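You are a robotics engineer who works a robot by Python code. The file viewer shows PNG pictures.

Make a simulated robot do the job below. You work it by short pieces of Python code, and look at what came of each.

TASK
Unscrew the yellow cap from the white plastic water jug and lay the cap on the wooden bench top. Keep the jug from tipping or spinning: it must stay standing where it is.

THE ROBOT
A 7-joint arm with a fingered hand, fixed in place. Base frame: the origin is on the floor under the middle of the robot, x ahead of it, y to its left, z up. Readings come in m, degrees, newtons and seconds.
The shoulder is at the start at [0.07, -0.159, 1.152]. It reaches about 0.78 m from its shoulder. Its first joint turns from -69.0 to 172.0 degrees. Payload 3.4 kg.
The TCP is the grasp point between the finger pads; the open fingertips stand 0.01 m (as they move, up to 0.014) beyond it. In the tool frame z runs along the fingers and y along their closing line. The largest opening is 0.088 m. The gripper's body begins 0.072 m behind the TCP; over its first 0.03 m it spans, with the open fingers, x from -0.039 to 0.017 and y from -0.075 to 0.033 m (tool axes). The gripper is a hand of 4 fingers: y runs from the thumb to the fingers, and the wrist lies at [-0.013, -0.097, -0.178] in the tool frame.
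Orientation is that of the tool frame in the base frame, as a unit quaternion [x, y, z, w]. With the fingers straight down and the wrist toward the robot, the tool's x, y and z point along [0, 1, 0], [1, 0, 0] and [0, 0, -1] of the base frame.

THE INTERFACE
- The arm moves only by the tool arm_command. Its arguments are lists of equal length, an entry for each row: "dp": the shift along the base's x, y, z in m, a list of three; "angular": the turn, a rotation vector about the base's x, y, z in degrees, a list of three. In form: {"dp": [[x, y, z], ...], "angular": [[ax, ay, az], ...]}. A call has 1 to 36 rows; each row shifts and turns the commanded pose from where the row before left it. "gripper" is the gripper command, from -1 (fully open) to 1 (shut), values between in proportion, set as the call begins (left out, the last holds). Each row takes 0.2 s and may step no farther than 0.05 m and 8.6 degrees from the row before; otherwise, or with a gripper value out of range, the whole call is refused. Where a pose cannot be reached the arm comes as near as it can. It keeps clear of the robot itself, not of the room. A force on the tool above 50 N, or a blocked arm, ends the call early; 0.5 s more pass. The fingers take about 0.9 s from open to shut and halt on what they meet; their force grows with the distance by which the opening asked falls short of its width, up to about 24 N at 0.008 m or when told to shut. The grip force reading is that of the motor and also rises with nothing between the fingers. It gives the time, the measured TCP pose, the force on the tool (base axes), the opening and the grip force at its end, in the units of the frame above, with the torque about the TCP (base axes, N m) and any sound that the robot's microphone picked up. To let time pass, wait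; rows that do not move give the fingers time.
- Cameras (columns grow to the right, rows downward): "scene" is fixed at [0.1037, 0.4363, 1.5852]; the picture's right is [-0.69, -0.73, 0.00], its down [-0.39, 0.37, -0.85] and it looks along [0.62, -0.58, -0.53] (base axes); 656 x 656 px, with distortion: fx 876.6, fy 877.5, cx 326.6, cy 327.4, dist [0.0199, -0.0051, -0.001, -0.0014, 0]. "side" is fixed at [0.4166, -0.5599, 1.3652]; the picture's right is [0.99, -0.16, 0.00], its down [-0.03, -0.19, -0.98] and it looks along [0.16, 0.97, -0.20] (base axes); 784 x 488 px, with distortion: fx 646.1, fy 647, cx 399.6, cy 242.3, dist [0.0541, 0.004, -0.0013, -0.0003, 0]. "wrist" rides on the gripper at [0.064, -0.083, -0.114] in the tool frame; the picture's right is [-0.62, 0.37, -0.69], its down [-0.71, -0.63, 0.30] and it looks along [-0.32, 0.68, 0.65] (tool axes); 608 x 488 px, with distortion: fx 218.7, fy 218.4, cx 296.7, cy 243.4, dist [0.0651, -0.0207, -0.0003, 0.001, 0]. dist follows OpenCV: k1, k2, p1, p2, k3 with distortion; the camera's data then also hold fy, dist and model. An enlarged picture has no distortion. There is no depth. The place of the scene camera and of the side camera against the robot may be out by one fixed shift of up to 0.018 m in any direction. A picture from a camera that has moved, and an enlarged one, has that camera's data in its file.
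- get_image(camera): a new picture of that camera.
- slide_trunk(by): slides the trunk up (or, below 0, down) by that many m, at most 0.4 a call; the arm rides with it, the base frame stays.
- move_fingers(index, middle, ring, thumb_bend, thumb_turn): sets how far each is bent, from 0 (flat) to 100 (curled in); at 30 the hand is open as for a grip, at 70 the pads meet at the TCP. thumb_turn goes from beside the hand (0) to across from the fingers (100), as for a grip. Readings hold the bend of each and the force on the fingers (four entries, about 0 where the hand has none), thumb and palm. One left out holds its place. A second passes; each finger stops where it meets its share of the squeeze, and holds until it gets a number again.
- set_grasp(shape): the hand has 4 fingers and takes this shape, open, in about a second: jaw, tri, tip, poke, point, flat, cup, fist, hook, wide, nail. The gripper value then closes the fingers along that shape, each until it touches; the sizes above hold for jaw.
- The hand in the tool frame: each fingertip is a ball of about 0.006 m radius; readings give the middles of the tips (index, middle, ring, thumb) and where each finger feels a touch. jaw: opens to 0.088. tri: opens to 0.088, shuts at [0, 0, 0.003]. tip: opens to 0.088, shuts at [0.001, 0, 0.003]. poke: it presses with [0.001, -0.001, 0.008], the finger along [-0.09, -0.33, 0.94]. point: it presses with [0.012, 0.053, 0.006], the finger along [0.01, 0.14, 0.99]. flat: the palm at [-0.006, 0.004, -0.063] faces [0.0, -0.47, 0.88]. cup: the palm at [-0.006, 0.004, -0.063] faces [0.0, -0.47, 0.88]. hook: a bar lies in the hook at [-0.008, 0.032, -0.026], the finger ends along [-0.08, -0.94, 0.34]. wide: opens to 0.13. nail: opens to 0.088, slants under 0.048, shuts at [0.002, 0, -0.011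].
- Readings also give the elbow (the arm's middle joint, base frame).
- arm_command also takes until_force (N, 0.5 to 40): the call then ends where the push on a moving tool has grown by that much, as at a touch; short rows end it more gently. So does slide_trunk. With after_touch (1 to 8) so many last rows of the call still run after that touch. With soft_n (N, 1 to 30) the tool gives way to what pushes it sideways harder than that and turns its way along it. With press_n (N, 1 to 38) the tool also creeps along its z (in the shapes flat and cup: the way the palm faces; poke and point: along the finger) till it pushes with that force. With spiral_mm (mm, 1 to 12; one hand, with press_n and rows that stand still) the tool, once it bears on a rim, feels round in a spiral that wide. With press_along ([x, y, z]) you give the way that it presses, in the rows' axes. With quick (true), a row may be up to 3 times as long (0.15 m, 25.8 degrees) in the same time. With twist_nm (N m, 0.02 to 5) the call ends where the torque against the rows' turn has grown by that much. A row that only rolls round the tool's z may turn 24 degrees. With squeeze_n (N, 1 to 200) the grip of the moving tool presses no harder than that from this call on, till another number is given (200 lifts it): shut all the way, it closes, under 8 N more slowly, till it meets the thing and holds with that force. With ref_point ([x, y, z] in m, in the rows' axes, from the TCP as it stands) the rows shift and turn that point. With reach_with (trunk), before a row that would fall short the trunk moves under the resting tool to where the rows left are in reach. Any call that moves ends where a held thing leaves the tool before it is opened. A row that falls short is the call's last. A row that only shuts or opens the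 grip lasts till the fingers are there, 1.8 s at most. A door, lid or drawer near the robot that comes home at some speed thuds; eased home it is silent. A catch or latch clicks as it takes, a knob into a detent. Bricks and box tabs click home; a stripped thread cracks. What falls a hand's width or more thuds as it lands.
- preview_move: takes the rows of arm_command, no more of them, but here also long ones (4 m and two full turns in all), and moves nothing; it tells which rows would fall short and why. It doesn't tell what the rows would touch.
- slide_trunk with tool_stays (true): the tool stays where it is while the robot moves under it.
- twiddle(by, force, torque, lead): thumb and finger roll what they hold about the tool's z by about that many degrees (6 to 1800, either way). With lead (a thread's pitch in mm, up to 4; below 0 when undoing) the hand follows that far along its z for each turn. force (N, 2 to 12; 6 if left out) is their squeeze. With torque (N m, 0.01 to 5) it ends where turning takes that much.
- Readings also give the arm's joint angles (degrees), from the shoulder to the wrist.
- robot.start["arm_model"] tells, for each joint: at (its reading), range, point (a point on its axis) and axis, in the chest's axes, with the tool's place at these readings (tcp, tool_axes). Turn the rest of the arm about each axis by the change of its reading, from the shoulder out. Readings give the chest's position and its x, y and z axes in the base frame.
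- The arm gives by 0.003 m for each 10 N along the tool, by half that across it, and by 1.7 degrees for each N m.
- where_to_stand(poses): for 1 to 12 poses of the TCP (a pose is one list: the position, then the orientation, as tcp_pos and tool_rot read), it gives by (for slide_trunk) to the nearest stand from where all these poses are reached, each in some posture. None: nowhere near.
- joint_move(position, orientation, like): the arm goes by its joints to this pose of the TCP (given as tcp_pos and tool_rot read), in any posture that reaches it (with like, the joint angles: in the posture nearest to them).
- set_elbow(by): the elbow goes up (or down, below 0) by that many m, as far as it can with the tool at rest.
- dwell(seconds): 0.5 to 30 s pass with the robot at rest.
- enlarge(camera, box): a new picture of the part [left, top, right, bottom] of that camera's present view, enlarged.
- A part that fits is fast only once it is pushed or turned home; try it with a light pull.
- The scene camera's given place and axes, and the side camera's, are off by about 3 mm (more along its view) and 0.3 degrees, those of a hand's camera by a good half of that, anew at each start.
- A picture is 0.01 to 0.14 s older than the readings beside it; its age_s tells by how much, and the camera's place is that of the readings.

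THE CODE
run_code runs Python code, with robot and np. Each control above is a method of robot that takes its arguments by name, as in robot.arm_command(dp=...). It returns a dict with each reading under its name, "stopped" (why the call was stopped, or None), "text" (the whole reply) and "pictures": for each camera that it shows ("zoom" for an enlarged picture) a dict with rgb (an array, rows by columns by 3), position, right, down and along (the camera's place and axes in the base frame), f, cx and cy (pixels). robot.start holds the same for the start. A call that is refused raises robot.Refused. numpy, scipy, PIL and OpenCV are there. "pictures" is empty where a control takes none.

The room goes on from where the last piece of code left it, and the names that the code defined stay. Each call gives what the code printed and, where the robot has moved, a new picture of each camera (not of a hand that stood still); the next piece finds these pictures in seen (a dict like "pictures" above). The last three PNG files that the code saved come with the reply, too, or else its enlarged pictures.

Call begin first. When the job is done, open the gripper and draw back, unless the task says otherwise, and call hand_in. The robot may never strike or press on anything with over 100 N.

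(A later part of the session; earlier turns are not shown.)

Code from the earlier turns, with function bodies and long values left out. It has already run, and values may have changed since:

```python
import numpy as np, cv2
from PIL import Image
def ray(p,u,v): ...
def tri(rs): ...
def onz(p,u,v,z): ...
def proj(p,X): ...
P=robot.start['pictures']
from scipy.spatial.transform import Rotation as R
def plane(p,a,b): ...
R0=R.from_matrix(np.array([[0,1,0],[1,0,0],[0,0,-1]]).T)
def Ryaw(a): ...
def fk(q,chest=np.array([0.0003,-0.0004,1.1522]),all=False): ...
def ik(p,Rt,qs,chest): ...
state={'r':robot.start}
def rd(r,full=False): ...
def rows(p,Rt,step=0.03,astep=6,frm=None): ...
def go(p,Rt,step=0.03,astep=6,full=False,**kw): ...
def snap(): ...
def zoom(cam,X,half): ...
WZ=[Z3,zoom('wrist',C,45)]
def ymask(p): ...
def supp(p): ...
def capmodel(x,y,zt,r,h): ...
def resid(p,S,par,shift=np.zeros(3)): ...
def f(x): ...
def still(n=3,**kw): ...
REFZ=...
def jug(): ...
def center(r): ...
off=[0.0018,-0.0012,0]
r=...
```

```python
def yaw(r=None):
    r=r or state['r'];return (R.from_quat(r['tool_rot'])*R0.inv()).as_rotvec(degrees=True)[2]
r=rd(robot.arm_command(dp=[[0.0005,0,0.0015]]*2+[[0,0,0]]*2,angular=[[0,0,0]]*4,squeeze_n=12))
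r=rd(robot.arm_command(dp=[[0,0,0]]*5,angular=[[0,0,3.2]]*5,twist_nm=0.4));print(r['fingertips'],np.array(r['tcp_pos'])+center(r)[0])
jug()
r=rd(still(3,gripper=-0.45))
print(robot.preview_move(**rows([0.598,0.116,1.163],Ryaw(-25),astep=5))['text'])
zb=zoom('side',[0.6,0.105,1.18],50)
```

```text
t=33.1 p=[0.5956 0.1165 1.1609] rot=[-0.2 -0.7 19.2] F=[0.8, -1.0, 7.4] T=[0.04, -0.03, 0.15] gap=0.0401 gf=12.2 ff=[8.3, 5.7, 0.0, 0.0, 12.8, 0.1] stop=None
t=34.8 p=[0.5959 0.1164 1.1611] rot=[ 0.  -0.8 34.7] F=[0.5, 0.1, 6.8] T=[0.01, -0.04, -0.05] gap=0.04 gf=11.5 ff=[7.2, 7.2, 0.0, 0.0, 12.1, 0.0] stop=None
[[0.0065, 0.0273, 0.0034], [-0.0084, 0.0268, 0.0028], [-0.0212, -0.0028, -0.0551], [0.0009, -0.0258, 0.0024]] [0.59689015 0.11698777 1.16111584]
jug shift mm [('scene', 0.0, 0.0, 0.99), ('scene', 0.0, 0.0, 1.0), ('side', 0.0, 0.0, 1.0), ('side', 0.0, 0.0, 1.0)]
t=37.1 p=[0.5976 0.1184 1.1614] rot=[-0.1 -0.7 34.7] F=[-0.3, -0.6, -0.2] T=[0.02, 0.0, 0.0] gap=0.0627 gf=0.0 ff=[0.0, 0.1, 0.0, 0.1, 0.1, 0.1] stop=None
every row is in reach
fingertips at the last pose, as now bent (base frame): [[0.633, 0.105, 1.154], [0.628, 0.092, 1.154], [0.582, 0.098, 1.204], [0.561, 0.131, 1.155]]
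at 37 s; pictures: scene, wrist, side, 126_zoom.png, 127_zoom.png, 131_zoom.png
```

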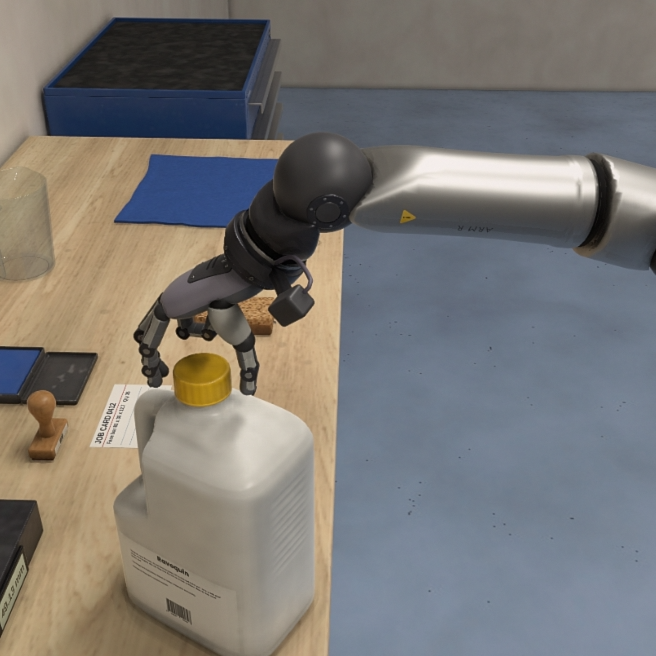

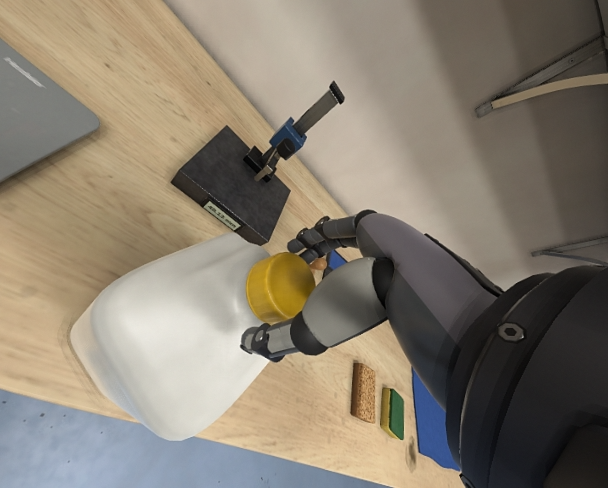

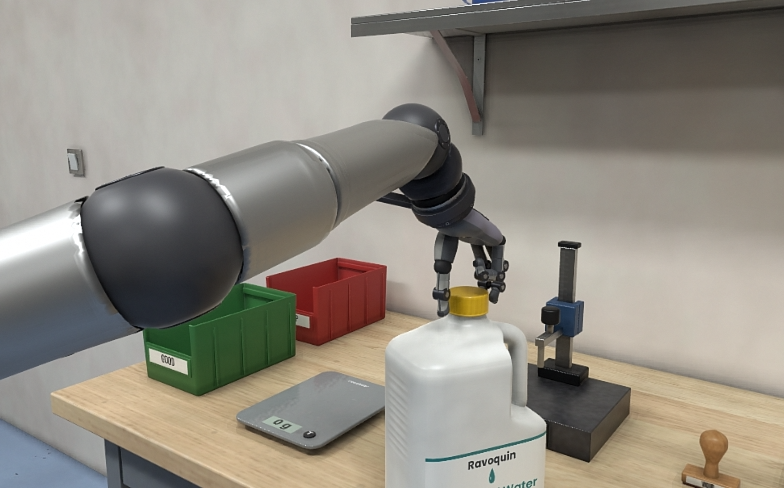

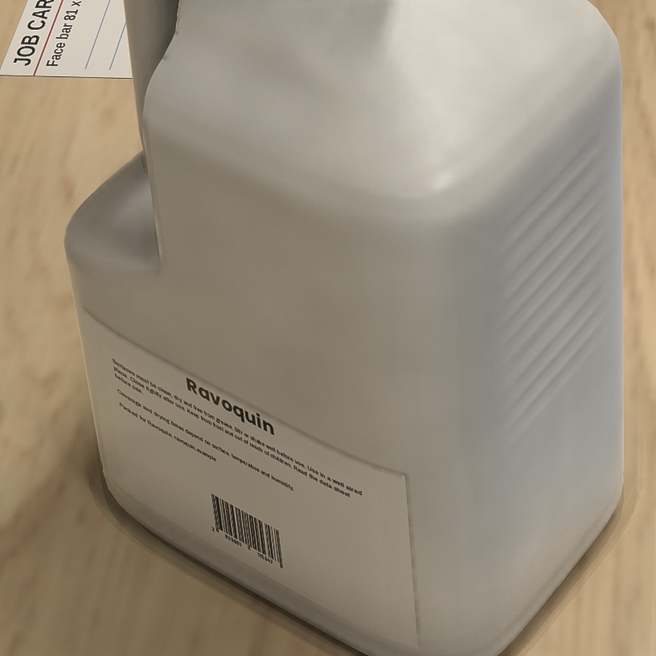

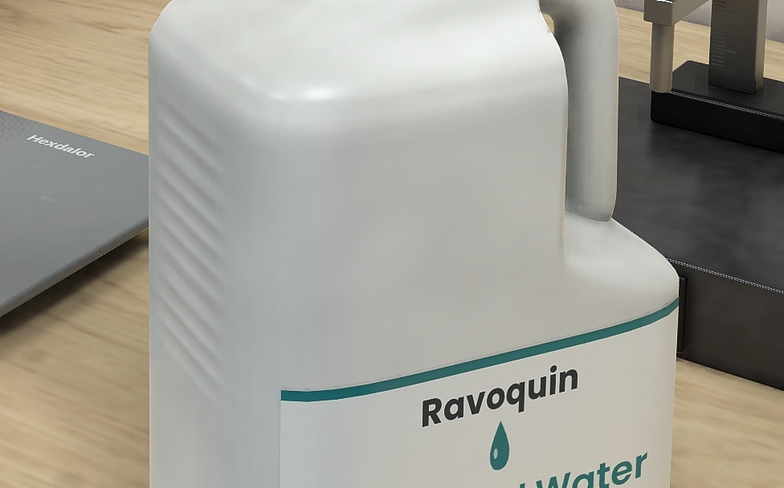

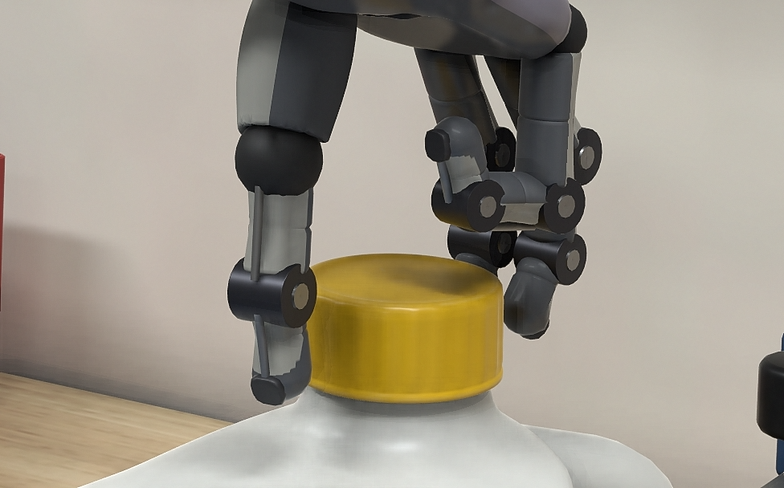

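```python
CC=np.array([0.5975,0.1165]);zg=1.1635;total=35
def captop():
    z=robot.enlarge(camera='side',box=[440,275,500,325])['pictures']['zoom']
    m=ymask(z);u=int(proj(z,[0.6017,0.1047,1.17])[0][0])
    ys=np.nonzero(m[:,u-8:u+8].mean(1)>0.5)[0]
    k=0.70/z['f']*1000
    return round((ys.max()-z['cy'])*k,2)
print('cap lower rim',captop())
def stroke(a0=-25,a1=35):
    global zg,total
    go([CC[0],CC[1],zg],Ryaw(a0),astep=6)
    r=state['r']
    if np.linalg.norm(np.array(r['tcp_pos'])-[CC[0],CC[1],zg])>0.0015: go([CC[0],CC[1],zg],Ryaw(a0))
    r=rd(still(4,gripper=1,squeeze_n=10));print('  centre',(np.array(r['tcp_pos'])+center(r)[0]).round(4))
    n=12;dz=0.004*(a1-a0)/360
    r=rd(robot.arm_command(dp=[[0,0,dz/n]]*n,angular=[[0,0,(a1-a0)/n]]*n,twist_nm=0.35))
    print('  centre',(np.array(r['tcp_pos'])+center(r)[0]).round(4))
    total+=a1-a0;zg+=dz
    print('  total',total,'rim',captop());return jug()
stroke()
zb=zoom('side',[0.6,0.105,1.18],50)
```

```text
cap lower rim 80.1
t=39.7 p=[0.595  0.1153 1.158 ] rot=[  0.3   0.5 -24.9] F=[0.0, 0.0, -0.9] T=[0.03, -0.03, 0.01] gap=0.0627 gf=0.0 ff=[0.1, 0.0, 0.0, 0.0, 0.0, 0.0] stop=None
t=41.1 p=[0.5982 0.1165 1.1635] rot=[  0.1   0.2 -24.7] F=[0.4, -0.2, -0.4] T=[-0.01, 0.02, -0.01] gap=0.0627 gf=0.0 ff=[0.0, 0.1, 0.1, 0.0, 0.0, 0.0] stop=None
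t=43.2 p=[0.5985 0.1165 1.1634] rot=[  0.1   0.2 -24.9] F=[0.4, 1.0, 0.4] T=[-0.02, -0.01, -0.02] gap=0.04 gf=10.1 ff=[4.4, 4.7, 0.0, 0.0, 8.8, 0.0] stop=None
  centre [0.5958 0.1157 1.1634]
t=46.2 p=[0.5989 0.1165 1.1645] rot=[-0.3  0.  35.4] F=[1.0, 2.8, -0.6] T=[-0.01, 0.02, -0.02] gap=0.0377 gf=10.0 ff=[5.5, 5.0, 0.0, 0.0, 7.2, 0.0] stop=None
  centre [0.598  0.1167 1.1645]
  total 95 rim 79.55
jug shift mm [('scene', 0.0, 0.0, 1.0), ('scene', 0.0, 0.0, 0.99), ('side', 0.0, 0.0, 1.0), ('side', 0.0, 0.0, 1.0)]
at 46 s; pictures: scene, wrist, side, 139_zoom.png, 140_zoom.png, 142_zoom.png
```

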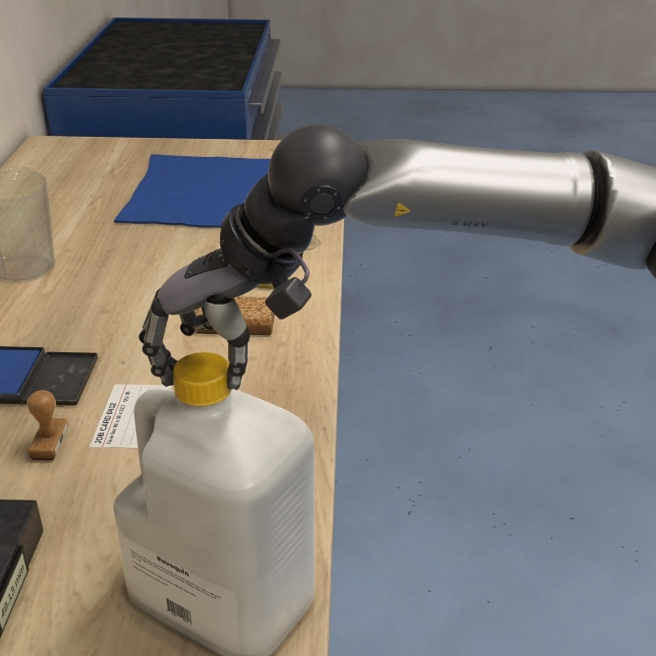

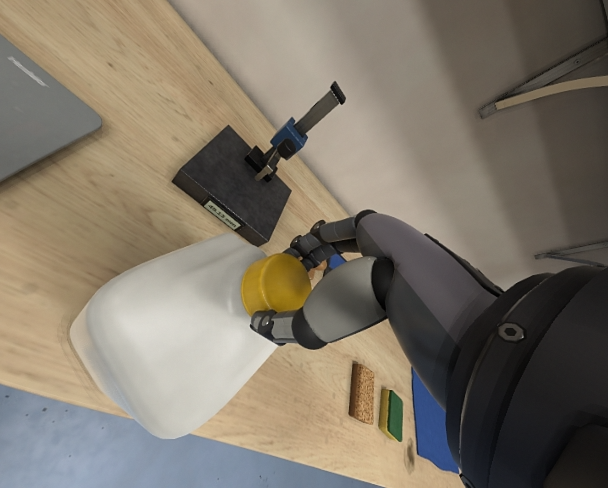

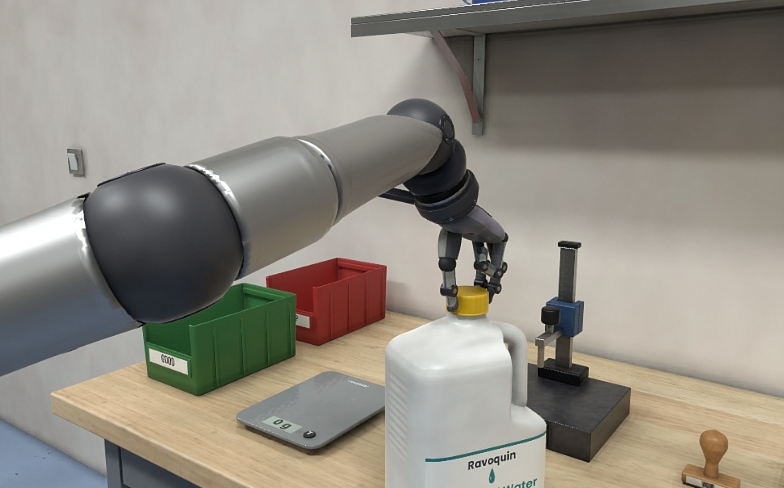

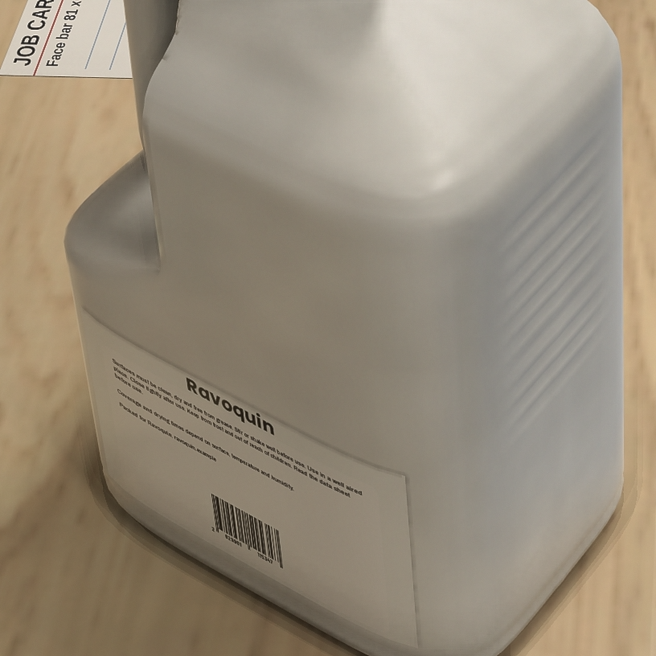

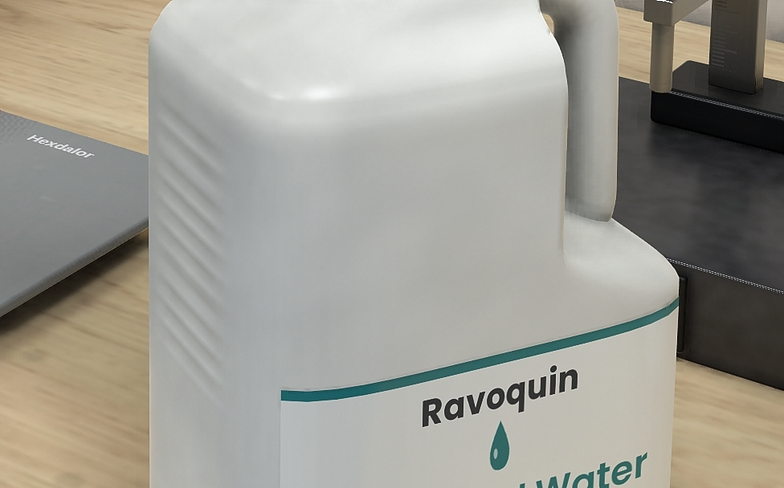

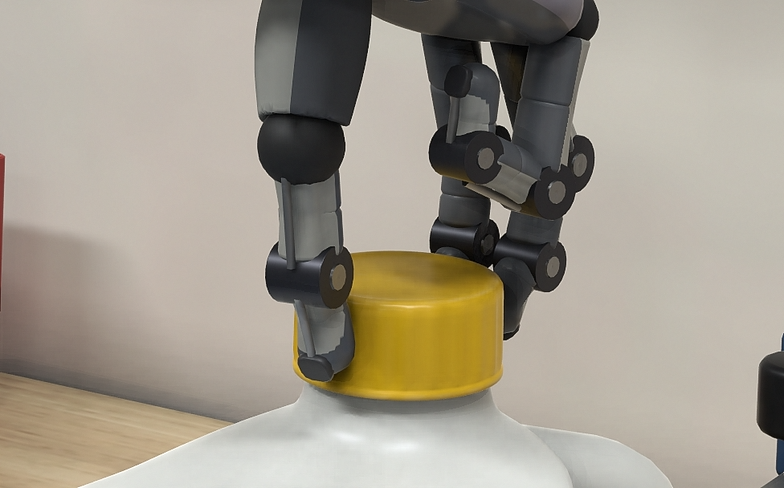

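```python
def pull():
    b=captop()
    r=robot.arm_command(dp=[[0,0,0.0006]]*3+[[0,0,0]]*3,angular=[[0,0,0]]*6);state['r']=r
    a=captop();print('  pull: mean F',r.get('mean force'),'F',r['force'],'z',r['tcp_pos'][2],'rim',b,'->',a,r['fingertips'])
    return r,b-a
def release(back=0.0018):
    if back: state['r']=robot.arm_command(dp=[[0,0,-back/2]]*2,angular=[[0,0,0]]*2)
    state['r']=still(3,gripper=-0.45)
CC=np.array([0.597,0.1163])
r,d=pull()
for i in range(2):
    if d>0.9: break
    release();j=stroke();r,d=pull()
    if max(abs(a[1]) for a in j)>1.0: break
zb=zoom('side',[0.6,0.105,1.18],50);Image.fromarray(zb['rgb']).save('b.png')
```

```text
pull: mean F [-0.49, 2.5, -3.57] F [-0.6, 2.7, -3.9] z 1.1649 rim 79.55 -> 79.55 [[0.0068, 0.0235, 0.0034], [-0.008, 0.0243, 0.0033], [-0.0219, -0.0046, -0.055], [0.0003, -0.027, 0.0033]]
t=52.4 p=[0.5963 0.117  1.1631] rot=[ -0.1  -0.2 -25.3] F=[0.0, 0.5, -0.2] T=[0.02, -0.01, -0.03] gap=0.0646 gf=0.0 ff=[0.0, 0.1, 0.0, 0.1, 0.1, 0.1] stop=None
t=54.6 p=[0.5971 0.1168 1.1632] rot=[  0.   -0.2 -25.2] F=[0.6, 0.0, 0.7] T=[-0.03, 0.04, -0.03] gap=0.041 gf=9.6 ff=[4.7, 5.1, 0.0, 0.0, 8.7, 0.0] stop=None
  centre [0.5979 0.1181 1.1632]
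t=57.5 p=[0.598  0.1152 1.1634] rot=[ 0.  -0.2 34.8] F=[0.2, 0.6, -1.9] T=[0.01, -0.02, -0.07] gap=0.0407 gf=10.1 ff=[4.7, 5.3, 0.0, 0.0, 9.2, 0.0] stop=None
  centre [0.5974 0.1167 1.1634]
  total 155 rim 78.88
jug shift mm [('scene', 0.0, 0.0, 0.99), ('scene', 0.0, 0.0, 0.99), ('side', 0.0, 0.0, 1.0), ('side', 0.0, 0.0, 1.0)]
  pull: mean F [1.1, 0.21, -3.38] F [0.2, 0.1, -4.5] z 1.1637 rim 78.88 -> 78.88 [[0.008, 0.0264, 0.0031], [-0.0075, 0.0256, 0.0033], [-0.0209, -0.004, -0.0552], [-0.0005, -0.028, 0.0033]]
t=63.5 p=[0.5973 0.1163 1.1641] rot=[  0.2  -0.1 -25.1] F=[0.1, -0.3, -0.4] T=[-0.03, -0.01, -0.04] gap=0.0644 gf=0.0 ff=[0.0, 0.1, 0.0, 0.0, 0.0, 0.0] stop=None
t=65.7 p=[0.5976 0.1166 1.1652] rot=[  0.2  -0.1 -25.1] F=[1.8, -0.4, -0.4] T=[0.0, -0.02, -0.01] gap=0.04 gf=10.2 ff=[4.4, 5.2, 0.0, 0.0, 8.8, 0.0] stop=None
  centre [0.5976 0.1185 1.1652]
t=68.7 p=[0.5989 0.1153 1.1658] rot=[ 0.2 -0.2 35.1] F=[1.6, 1.3, -1.4] T=[0.01, 0.03, -0.05] gap=0.0392 gf=9.6 ff=[5.4, 5.4, 0.0, 0.0, 9.0, 0.0] stop=None
  centre [0.5973 0.1161 1.1658]
  total 215 rim 78.22
jug shift mm [('scene', 0.0, 0.0, 0.99), ('scene', 0.0, 0.0, 0.99), ('side', 0.0, 0.0, 1.0), ('side', 0.0, 0.0, 1.0)]
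  pull: mean F [0.67, 0.49, -4.42] F [-0.1, -0.1, -5.4] z 1.1662 rim 78.22 -> 78.22 [[0.008, 0.0256, 0.0027], [-0.0069, 0.025, 0.0032], [-0.021, -0.0038, -0.0542], [0.0, -0.028, 0.0032]]
at 70 s; pictures: scene, wrist, side, b.png
```

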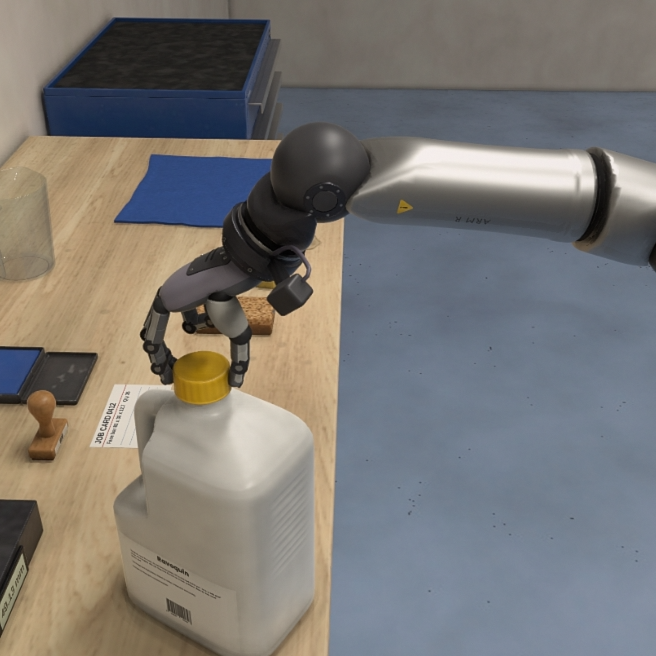

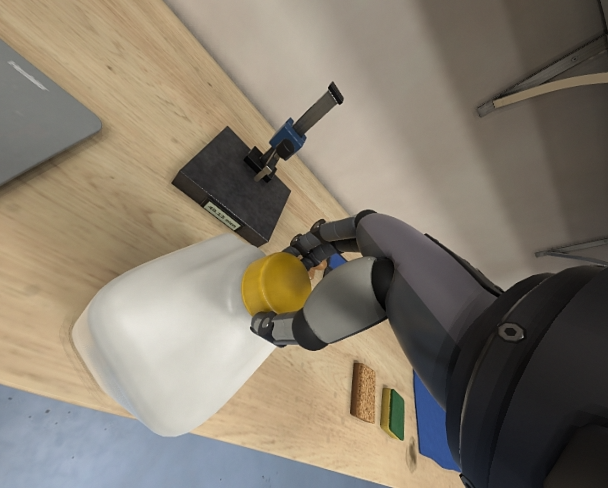

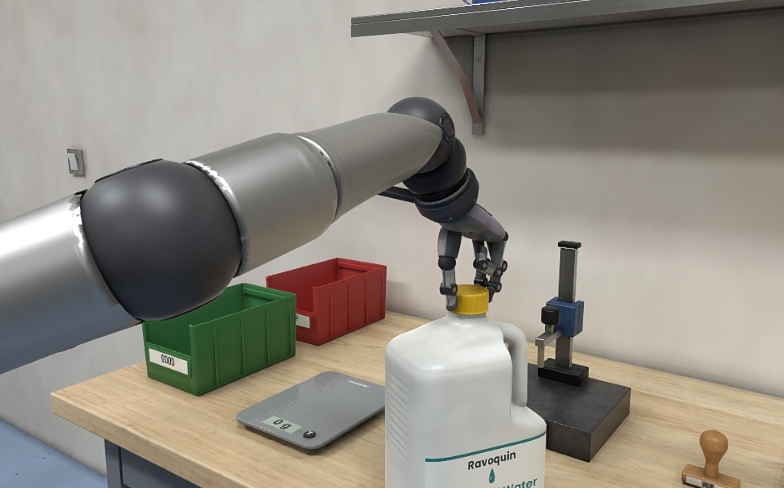

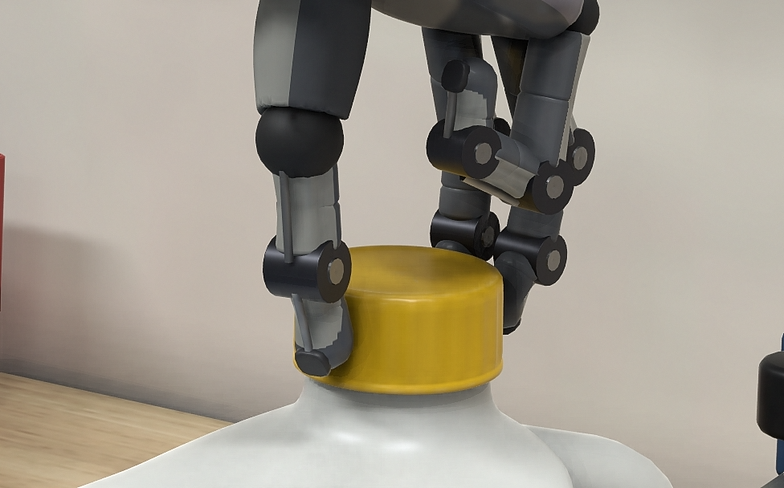

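```python
for i in range(4):
    release();j=stroke();r,d=pull()
    if max(abs(a[1]) for a in j)>1.0 or d>0.7 or r['mean force'][2]>-1.5: break
zb=zoom('side',[0.6,0.105,1.18],50);Image.fromarray(zb['rgb']).save('b.png')
```

```text
t=74.9 p=[0.5975 0.1144 1.166 ] rot=[  0.2   0.1 -24.9] F=[0.0, 0.1, 0.1] T=[-0.01, 0.02, -0.02] gap=0.0653 gf=0.0 ff=[0.0, 0.1, 0.1, 0.1, 0.1, 0.0] stop=None
t=75.6 p=[0.5974 0.1174 1.1642] rot=[ -0.6   0.1 -24.8] F=[0.2, -0.3, 0.1] T=[-0.01, -0.03, 0.01] gap=0.0653 gf=0.1 ff=[0.1, 0.0, 0.0, 0.0, 0.0, 0.0] stop=None
t=77.8 p=[0.5972 0.1178 1.1637] rot=[ -0.6   0.1 -24.8] F=[1.7, -0.4, -0.3] T=[0.01, 0.04, -0.02] gap=0.0403 gf=9.8 ff=[5.4, 5.2, 0.0, 0.1, 8.7, 0.0] stop=None
  centre [0.5962 0.1163 1.1637]
t=80.7 p=[0.5978 0.1176 1.1645] rot=[-0.3  0.  35.1] F=[-0.2, 0.2, 0.4] T=[-0.01, 0.05, 0.01] gap=0.0399 gf=7.0 ff=[3.7, 3.8, 0.0, 0.0, 7.0, 0.0] stop=None
  centre [0.5963 0.1176 1.1645]
  total 275 rim 77.55
jug shift mm [('scene', 0.0, 0.0, 0.99), ('scene', 0.0, 0.0, 0.98), ('side', 0.0, 0.0, 1.0), ('side', 0.0, 0.0, 1.0)]
  pull: mean F [1.76, -0.05, -0.36] F [4.1, -0.2, -0.2] z 1.167 rim 77.55 -> 75.56 [[0.0071, 0.0251, 0.0027], [-0.0071, 0.0246, 0.0045], [-0.0218, -0.0036, -0.0555], [0.0, -0.0277, 0.003]]
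at 83 s; pictures: scene, wrist, side, b.png
```

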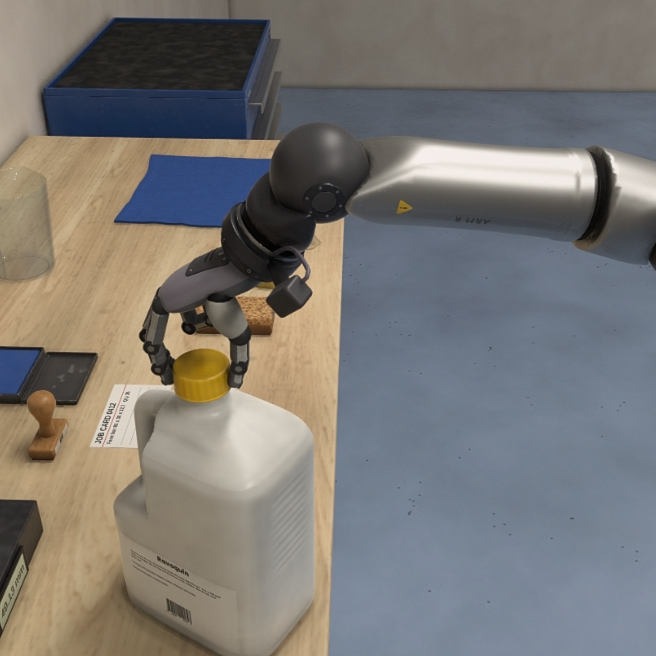

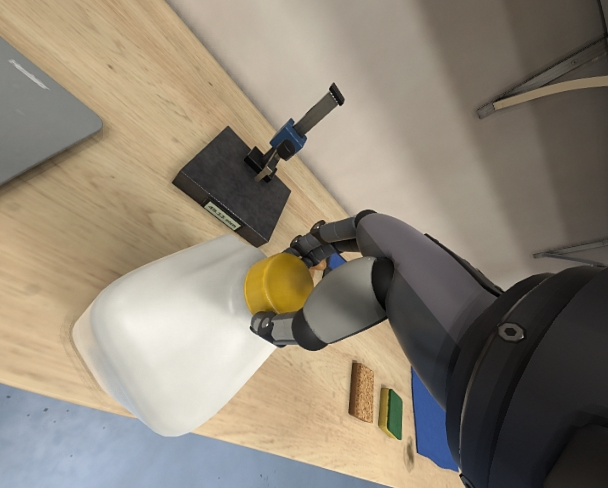

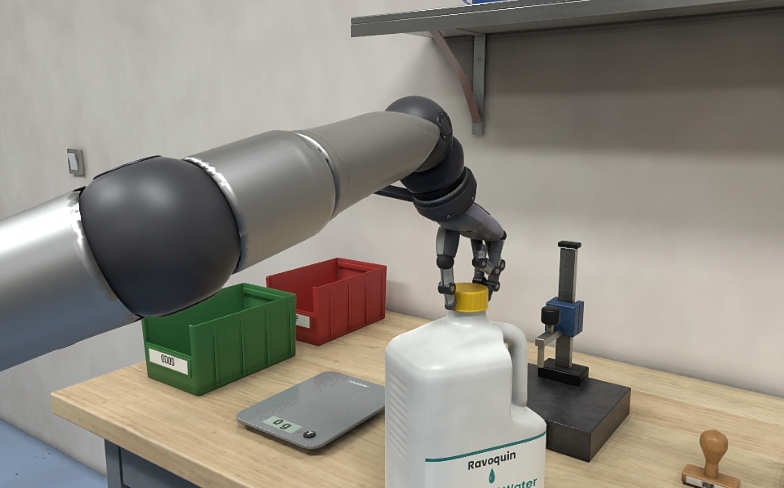

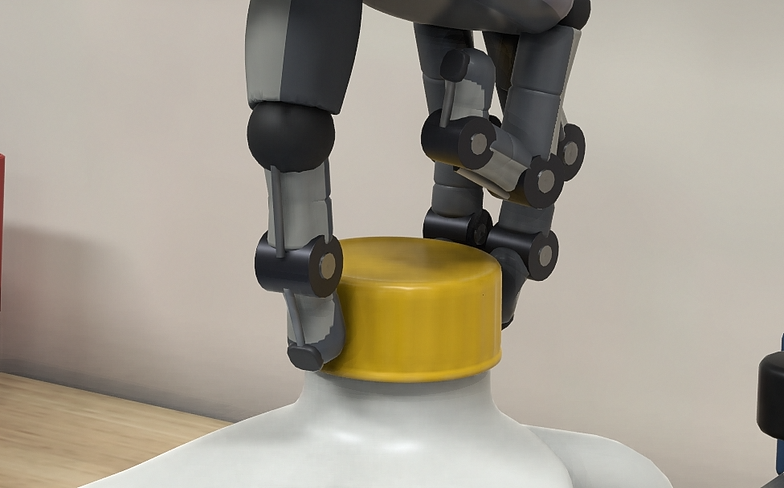

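```python
r=rd(robot.arm_command(dp=[[0.0002,0,0.002]]*4+[[0,0,0.002]]*6,angular=[[0,0,0]]*10,until_force=5));jug()
if not r['stopped']:
    r=rd(robot.arm_command(dp=[[0,0,0.005]]*5,angular=[[0,0,0]]*5,until_force=5),True);jug()
zb=zoom('side',[0.6,0.105,1.19],55);Image.fromarray(zb['rgb']).save('b.png')
za=zoom('scene',[0.6,0.105,1.19],80);Image.fromarray(za['rgb']).save('a.png')
```

```text
t=85.1 p=[0.5975 0.1188 1.1861] rot=[-0.2  0.1 35.2] F=[-0.4, 0.4, -0.5] T=[-0.01, 0.0, -0.04] gap=0.0391 gf=7.1 ff=[3.6, 3.1, 0.0, 0.1, 6.4, 0.0] stop=None
jug shift mm [('scene', 0.0, 0.0, 0.99), ('scene', 0.0, 0.0, 0.98), ('side', 0.0, 0.0, 1.0), ('side', 0.0, 0.0, 1.0)]
time: 86.9
tcp_pos: [0.5989, 0.1165, 1.2124]
tool_rot: [0.461, 0.887, -0.002, 0.001]
force: [-0.2, -0.7, -0.1]
torque: [0.03, 0.03, 0.01]
finger_gap: 0.0391
gripper_force: 7.2
shape: tri
bend: [52.0, 53.0, 100.0, 51.0, 100.0]
finger forces: [3.7, 3.1, 0.1, 0.0, 6.4, 0.0]
fingertips: [[0.0073, 0.0253, 0.0039], [-0.007, 0.0242, 0.0038], [-0.0218, -0.0036, -0.0555], [0.0001, -0.0293, 0.0041]]
touch: [[0.0056, 0.021, 0.0039], [-0.0051, 0.0204, 0.0039], -, [0.0007, -0.0249, 0.0024]]
joint angles: [114.3, 3.8, 87.9, 52.8, 99.3, 68.6, -163.4]
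elbow: [0.3286, -0.1484, 1.3096]
joints allow a turn about the tool's z of: [60.0, 0.0]
trunk travel left (down, up): [-0.818, 0.022]
chest position: [0.0006, 0.0005, 1.1958]
chest axes: [[1.0, 0.0, -0.001], [0.0, 1.0, 0.0004], [0.001, -0.0004, 1.0]]
jug shift mm [('scene', 0.0, 0.0, 0.99), ('scene', 0.0, 0.0, 0.98), ('side', 0.0, 0.0, 1.0), ('side', 0.0, 0.0, 1.0)]
at 87 s; pictures: scene, wrist, side, b.png, a.png
```

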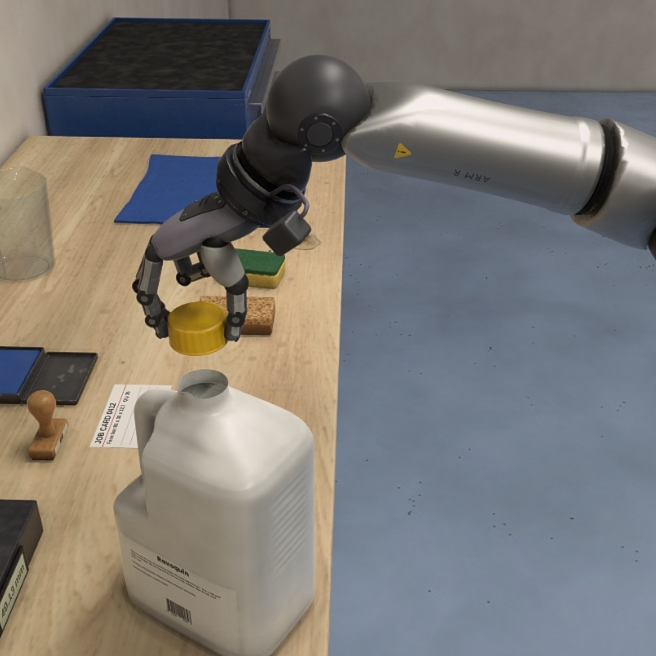

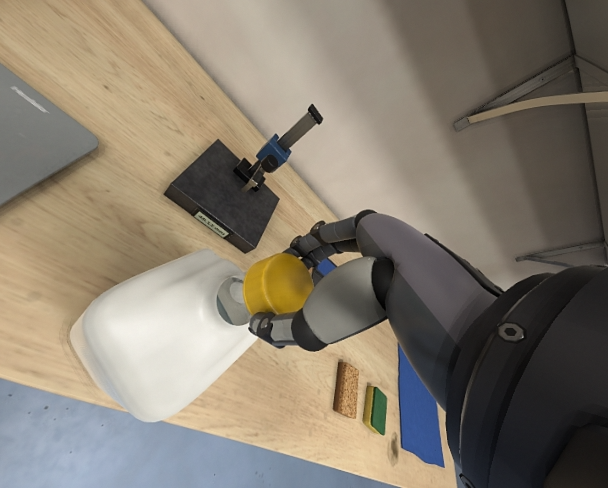

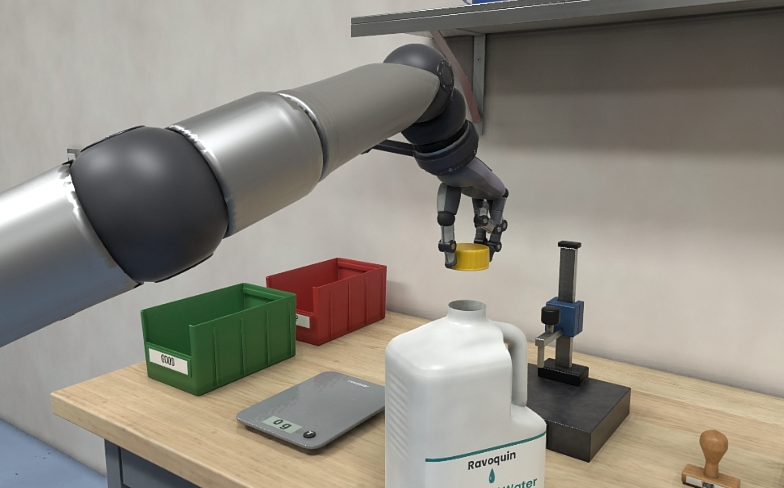

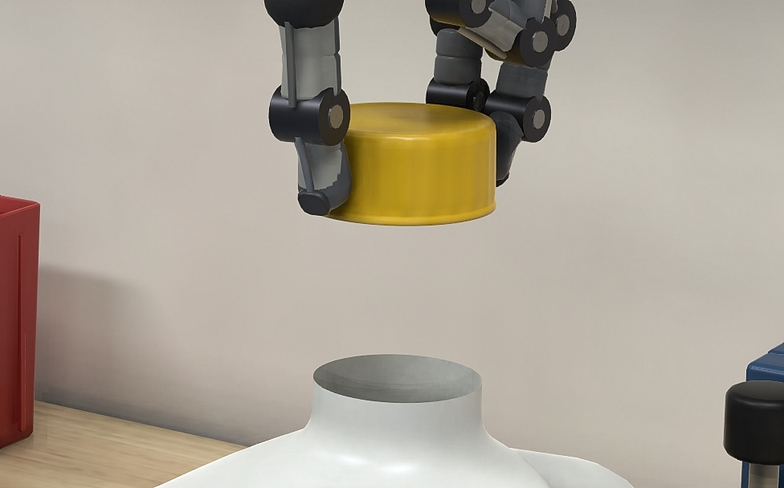

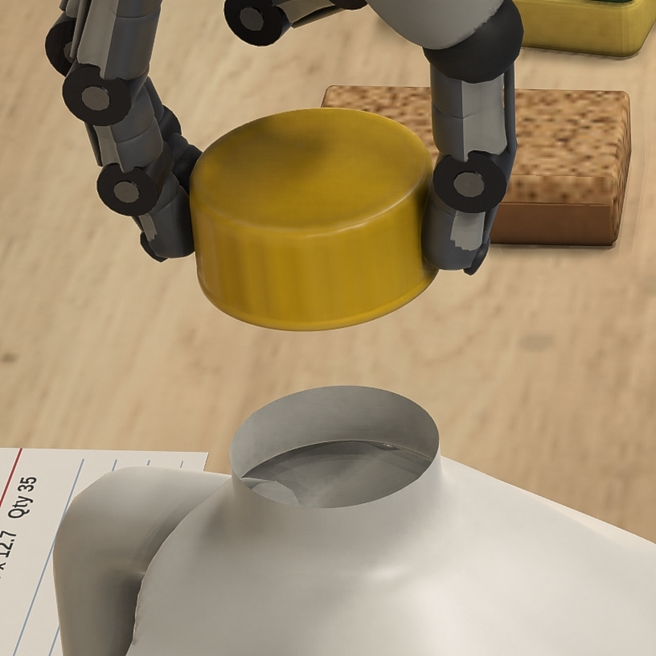

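```python
# bench height from card corner seen in wrist zooms
X,e=tri([ray(WZ[0],479,374),ray(WZ[1],454,262),ray(WZ[3],540,216)]);print('card corner',X,e)
X,e=tri([ray(WZ[1],453,389),ray(WZ[2],419,68),ray(WZ[3],493,349)]);print('card corner2',X,e)
shs=np.array([-0.005,0.012,-0.003])
Ps=dict(P['scene']);Ps['position']=Ps['position']+shs
zb0=X[2]
for nm,uv in dict(edge1=(345,142),edge2=(337,400),edge3=(329,655),cork1=(195,333),cork2=(273,334),card=(171,386),card2=(90,446),jugR=(313,600),jugL=(128,600),jugN=(255,655)).items():
    print(nm,onz(Ps,*uv,zb0).round(3))
for xy in [(0.68,-0.04),(0.69,-0.05),(0.70,-0.05),(0.70,-0.07),(0.72,-0.07),(0.72,-0.04)]:
    for a in (0,15):
        print(xy,a,robot.where_to_stand(poses=[[xy[0],xy[1],z]+list(Ryaw(a).as_quat()) for z in (0.925,0.98)])['text'])
```

```text
card corner [0.89252002 0.09286068 0.88636881] [array([ 0.0005, -0.0006,  0.0005]), array([ 0.0009, -0.0003,  0.0008]), array([-0.0014,  0.0008, -0.0013])]
card corner2 [0.82446299 0.04095056 0.9023602 ] [array([0.0006, 0.0004, 0.0004]), array([ 0.0018, -0.0006,  0.0014]), array([-0.0023,  0.0002, -0.0018])]
edge1 [ 1.414 -0.853  0.902]
edge2 [ 0.749 -0.186  0.902]
edge3 [0.475 0.088 0.902]
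cork1 [ 1.006 -0.149  0.902]
cork2 [ 0.926 -0.229  0.902]
card [ 0.921 -0.048  0.902]
card2 [0.887 0.093 0.902]
jugR [0.532 0.056 0.902]
jugL [0.656 0.187 0.902]
jugN [0.522 0.137 0.902]
(0.68, -0.04) 0 by: 0.0
(0.68, -0.04) 15 by: 0.0
(0.69, -0.05) 0 by: 0.0
(0.69, -0.05) 15 by: 0.0
(0.7, -0.05) 0 by: -0.1
(0.7, -0.05) 15 by: None
(0.7, -0.07) 0 by: 0.0
(0.7, -0.07) 15 by: -0.1
(0.72, -0.07) 0 by: None
(0.72, -0.07) 15 by: None
(0.72, -0.04) 0 by: None
(0.72, -0.04) 15 by: None
at 87 s; pictures: scene, wrist, side
```

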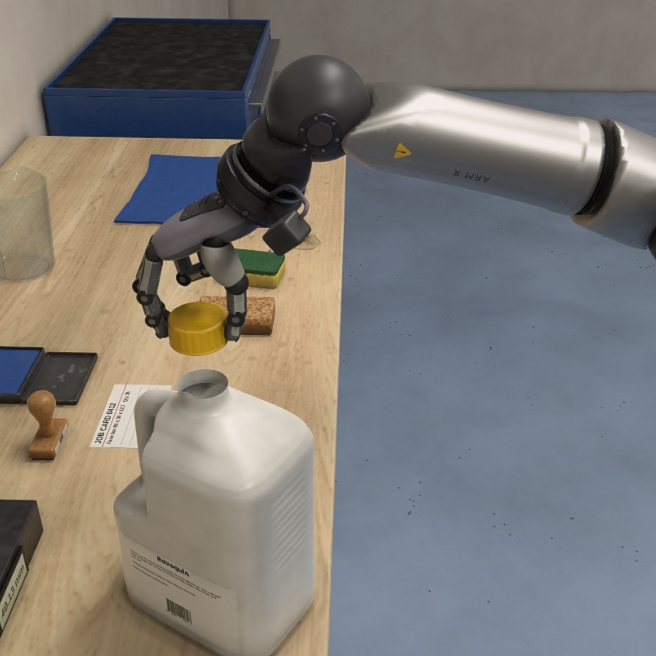

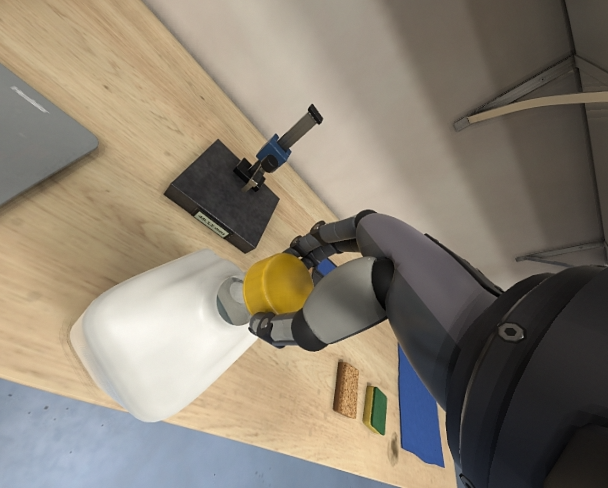

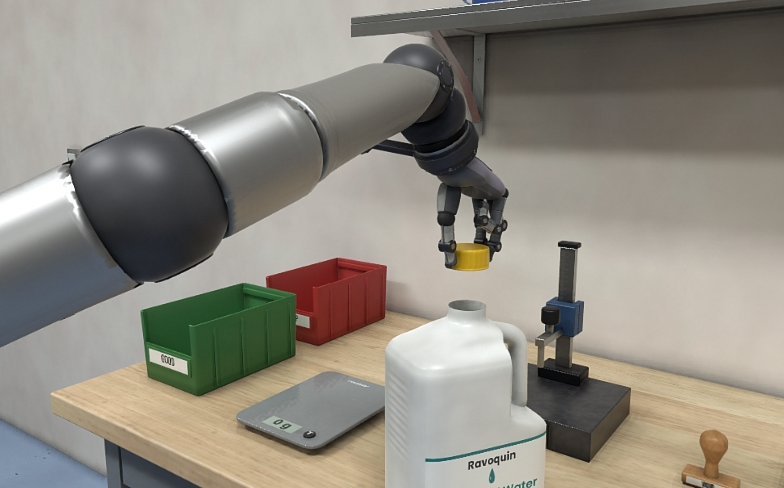

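```python
print(robot.preview_move(**rows([0.62,-0.08,1.215],Ryaw(8),step=0.02))['text'])
go([0.62,-0.08,1.215],Ryaw(8),step=0.02)
rd(robot.slide_trunk(by=-0.07))
print(robot.preview_move(**rows([0.68,-0.06,1.02],Ryaw(5),step=0.02))['text'])
r=go([0.68,-0.06,1.02],Ryaw(5),step=0.015,until_force=8,full=True)
jug();v=snap()
```

```text
every row is in reach
fingertips at the last pose, as now bent (base frame): [[0.643, -0.069, 1.212], [0.644, -0.083, 1.212], [0.618, -0.101, 1.271], [0.59, -0.083, 1.212]]
t=90.1 p=[ 0.619  -0.0802  1.2144] rot=[ 0.  -0.3  8.2] F=[-0.1, -0.3, -0.2] T=[0.0, -0.04, -0.01] gap=0.0391 gf=7.0 ff=[3.7, 3.0, 0.0, 0.0, 6.4, 0.0] stop=None
t=91.7 p=[ 0.6173 -0.0796  1.1466] rot=[ 0.1 -0.4  8. ] F=[-0.2, 0.1, -0.6] T=[-0.01, 0.01, 0.0] gap=0.0391 gf=7.2 ff=[3.8, 3.1, 0.0, 0.0, 6.5, 0.1] stop=None
every row is in reach
fingertips at the last pose, as now bent (base frame): [[0.705, -0.051, 1.016], [0.706, -0.065, 1.016], [0.68, -0.082, 1.076], [0.652, -0.063, 1.017]]
time: 97.8
tcp_pos: [0.6815, -0.0606, 1.02]
tool_rot: [0.675, 0.738, 0.001, 0.002]
force: [-0.1, -0.6, -1.0]
torque: [-0.01, 0.02, 0.0]
finger_gap: 0.0392
gripper_force: 6.5
shape: tri
bend: [52.0, 52.0, 100.0, 51.0, 100.0]
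finger forces: [3.7, 3.0, 0.1, 0.0, 6.4, 0.1]
fingertips: [[0.0073, 0.0253, 0.0039], [-0.007, 0.0242, 0.0038], [-0.0218, -0.0036, -0.0555], [0.0001, -0.0293, 0.0041]]
touch: [[0.0067, 0.0214, 0.0039], [-0.0059, 0.0207, 0.0037], -, [0.0005, -0.0248, 0.0016]]
joint angles: [105.3, 20.8, 75.7, 59.3, 85.0, 59.0, -142.4]
elbow: [0.332, -0.2341, 1.1897]
joints allow a turn about the tool's z of: [60.0, -20.0]
trunk travel left (down, up): [-0.748, 0.092]
chest position: [0.0021, -0.001, 1.1239]
chest axes: [[1.0, 0.0, -0.0012], [0.0, 1.0, 0.0008], [0.0012, -0.0008, 1.0]]
jug shift mm [('scene', 0.0, 0.0, 0.99), ('scene', 0.0, 0.0, 0.98), ('side', 0.0, 0.0, 0.98), ('side', 0.0, 0.0, 1.0)]
at 98 s; pictures: scene, wrist, side, 216_zoom.png, 217_zoom.png
```

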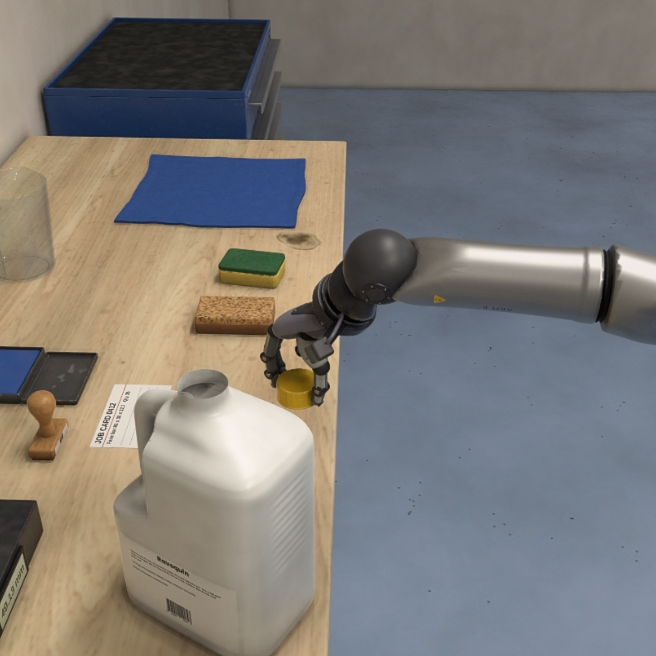

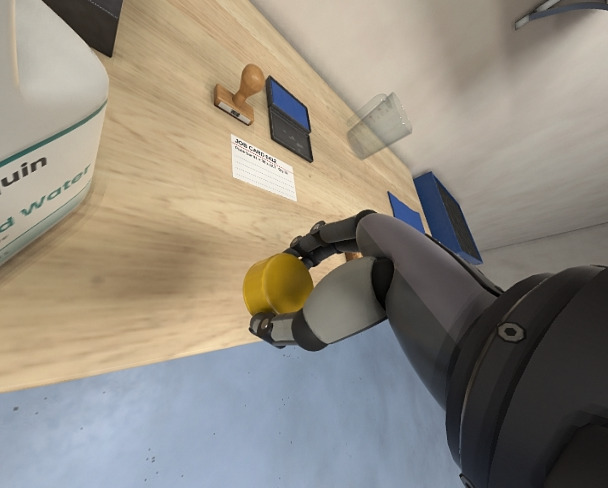

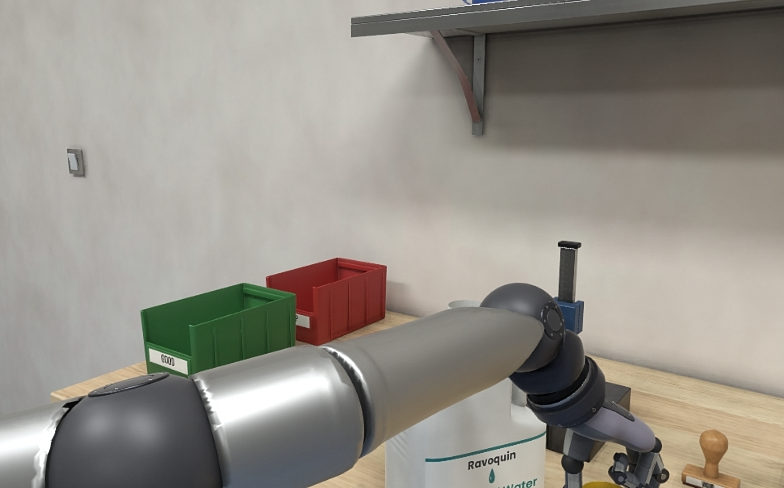

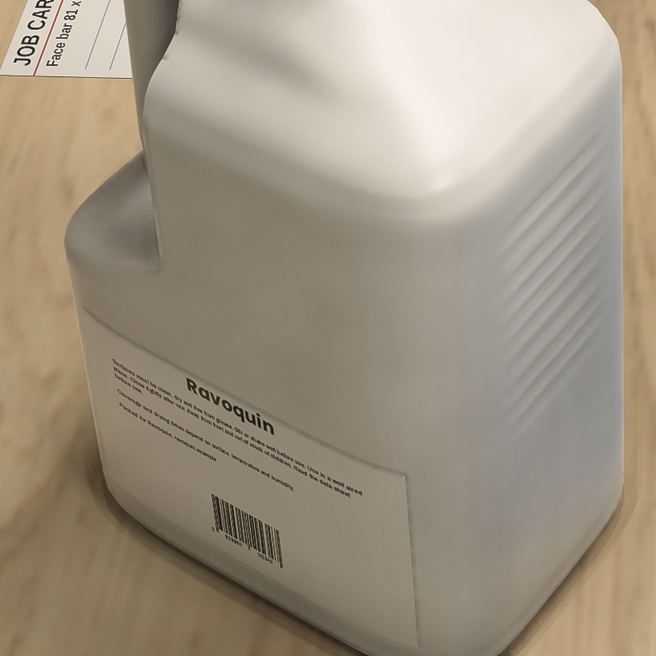

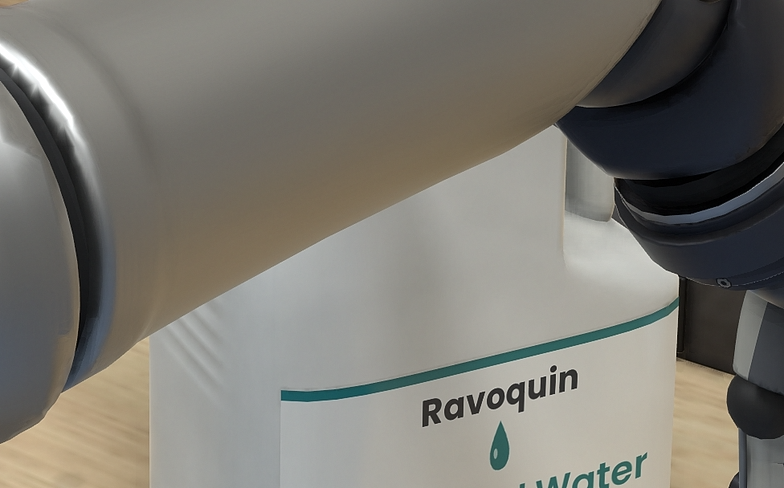

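```python
w=v['wrist']
X,e=tri([ray(w,231,134),ray(WZ[1],454,262),ray(WZ[3],540,216)]);print('card corner',X,e)
X2,e=tri([ray(w,233,177),ray(WZ[1],453,389),ray(WZ[2],419,68),ray(WZ[3],493,349)]);print('card corner2',X2,e)
for uv in [(5,392),(130,366),(255,342),(5,262),(60,225),(85,195)]:
    p=onz(w,*uv,0.9);print(uv,p.round(3),round(p[0]+p[1],3))
for x in (0.70,0.71,0.72):
    print(x,robot.preview_move(**rows([x,-0.055,0.905],Ryaw(5),step=0.02))['text'])
```

```text
card corner [0.88178628 0.09317549 0.89890266] [array([-0.0001, -0.0001, -0.0001]), array([ 0.0014, -0.0002,  0.0013]), array([-0.0013,  0.0003, -0.0012])]
card corner2 [0.82664488 0.04018491 0.90002179] [array([-0.0008,  0.0007, -0.0007]), array([ 0.0007, -0.    ,  0.0006]), array([ 0.0022, -0.0006,  0.0017]), array([-0.0021, -0.0001, -0.0016])]
(5, 392) [ 0.568 -0.005  0.9  ] 0.562
(130, 366) [ 0.611 -0.047  0.9  ] 0.564
(255, 342) [ 0.691 -0.129  0.9  ] 0.562
(5, 262) [0.613 0.06  0.9  ] 0.673
(60, 225) [0.649 0.067 0.9  ] 0.717
(85, 195) [0.677 0.082 0.9  ] 0.759
0.7 every row is in reach
fingertips at the last pose, as now bent (base frame): [[0.724, -0.046, 0.9], [0.725, -0.06, 0.9], [0.699, -0.077, 0.96], [0.671, -0.057, 0.901]]
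0.71 every row is in reach
fingertips at the last pose, as now bent (base frame): [[0.734, -0.046, 0.9], [0.735, -0.06, 0.9], [0.709, -0.077, 0.96], [0.68, -0.057, 0.901]]
0.72 every row is in reach
fingertips at the last pose, as now bent (base frame): [[0.744, -0.046, 0.9], [0.745, -0.059, 0.9], [0.719, -0.077, 0.96], [0.691, -0.057, 0.902]]
at 98 s; pictures: scene, wrist, side
```

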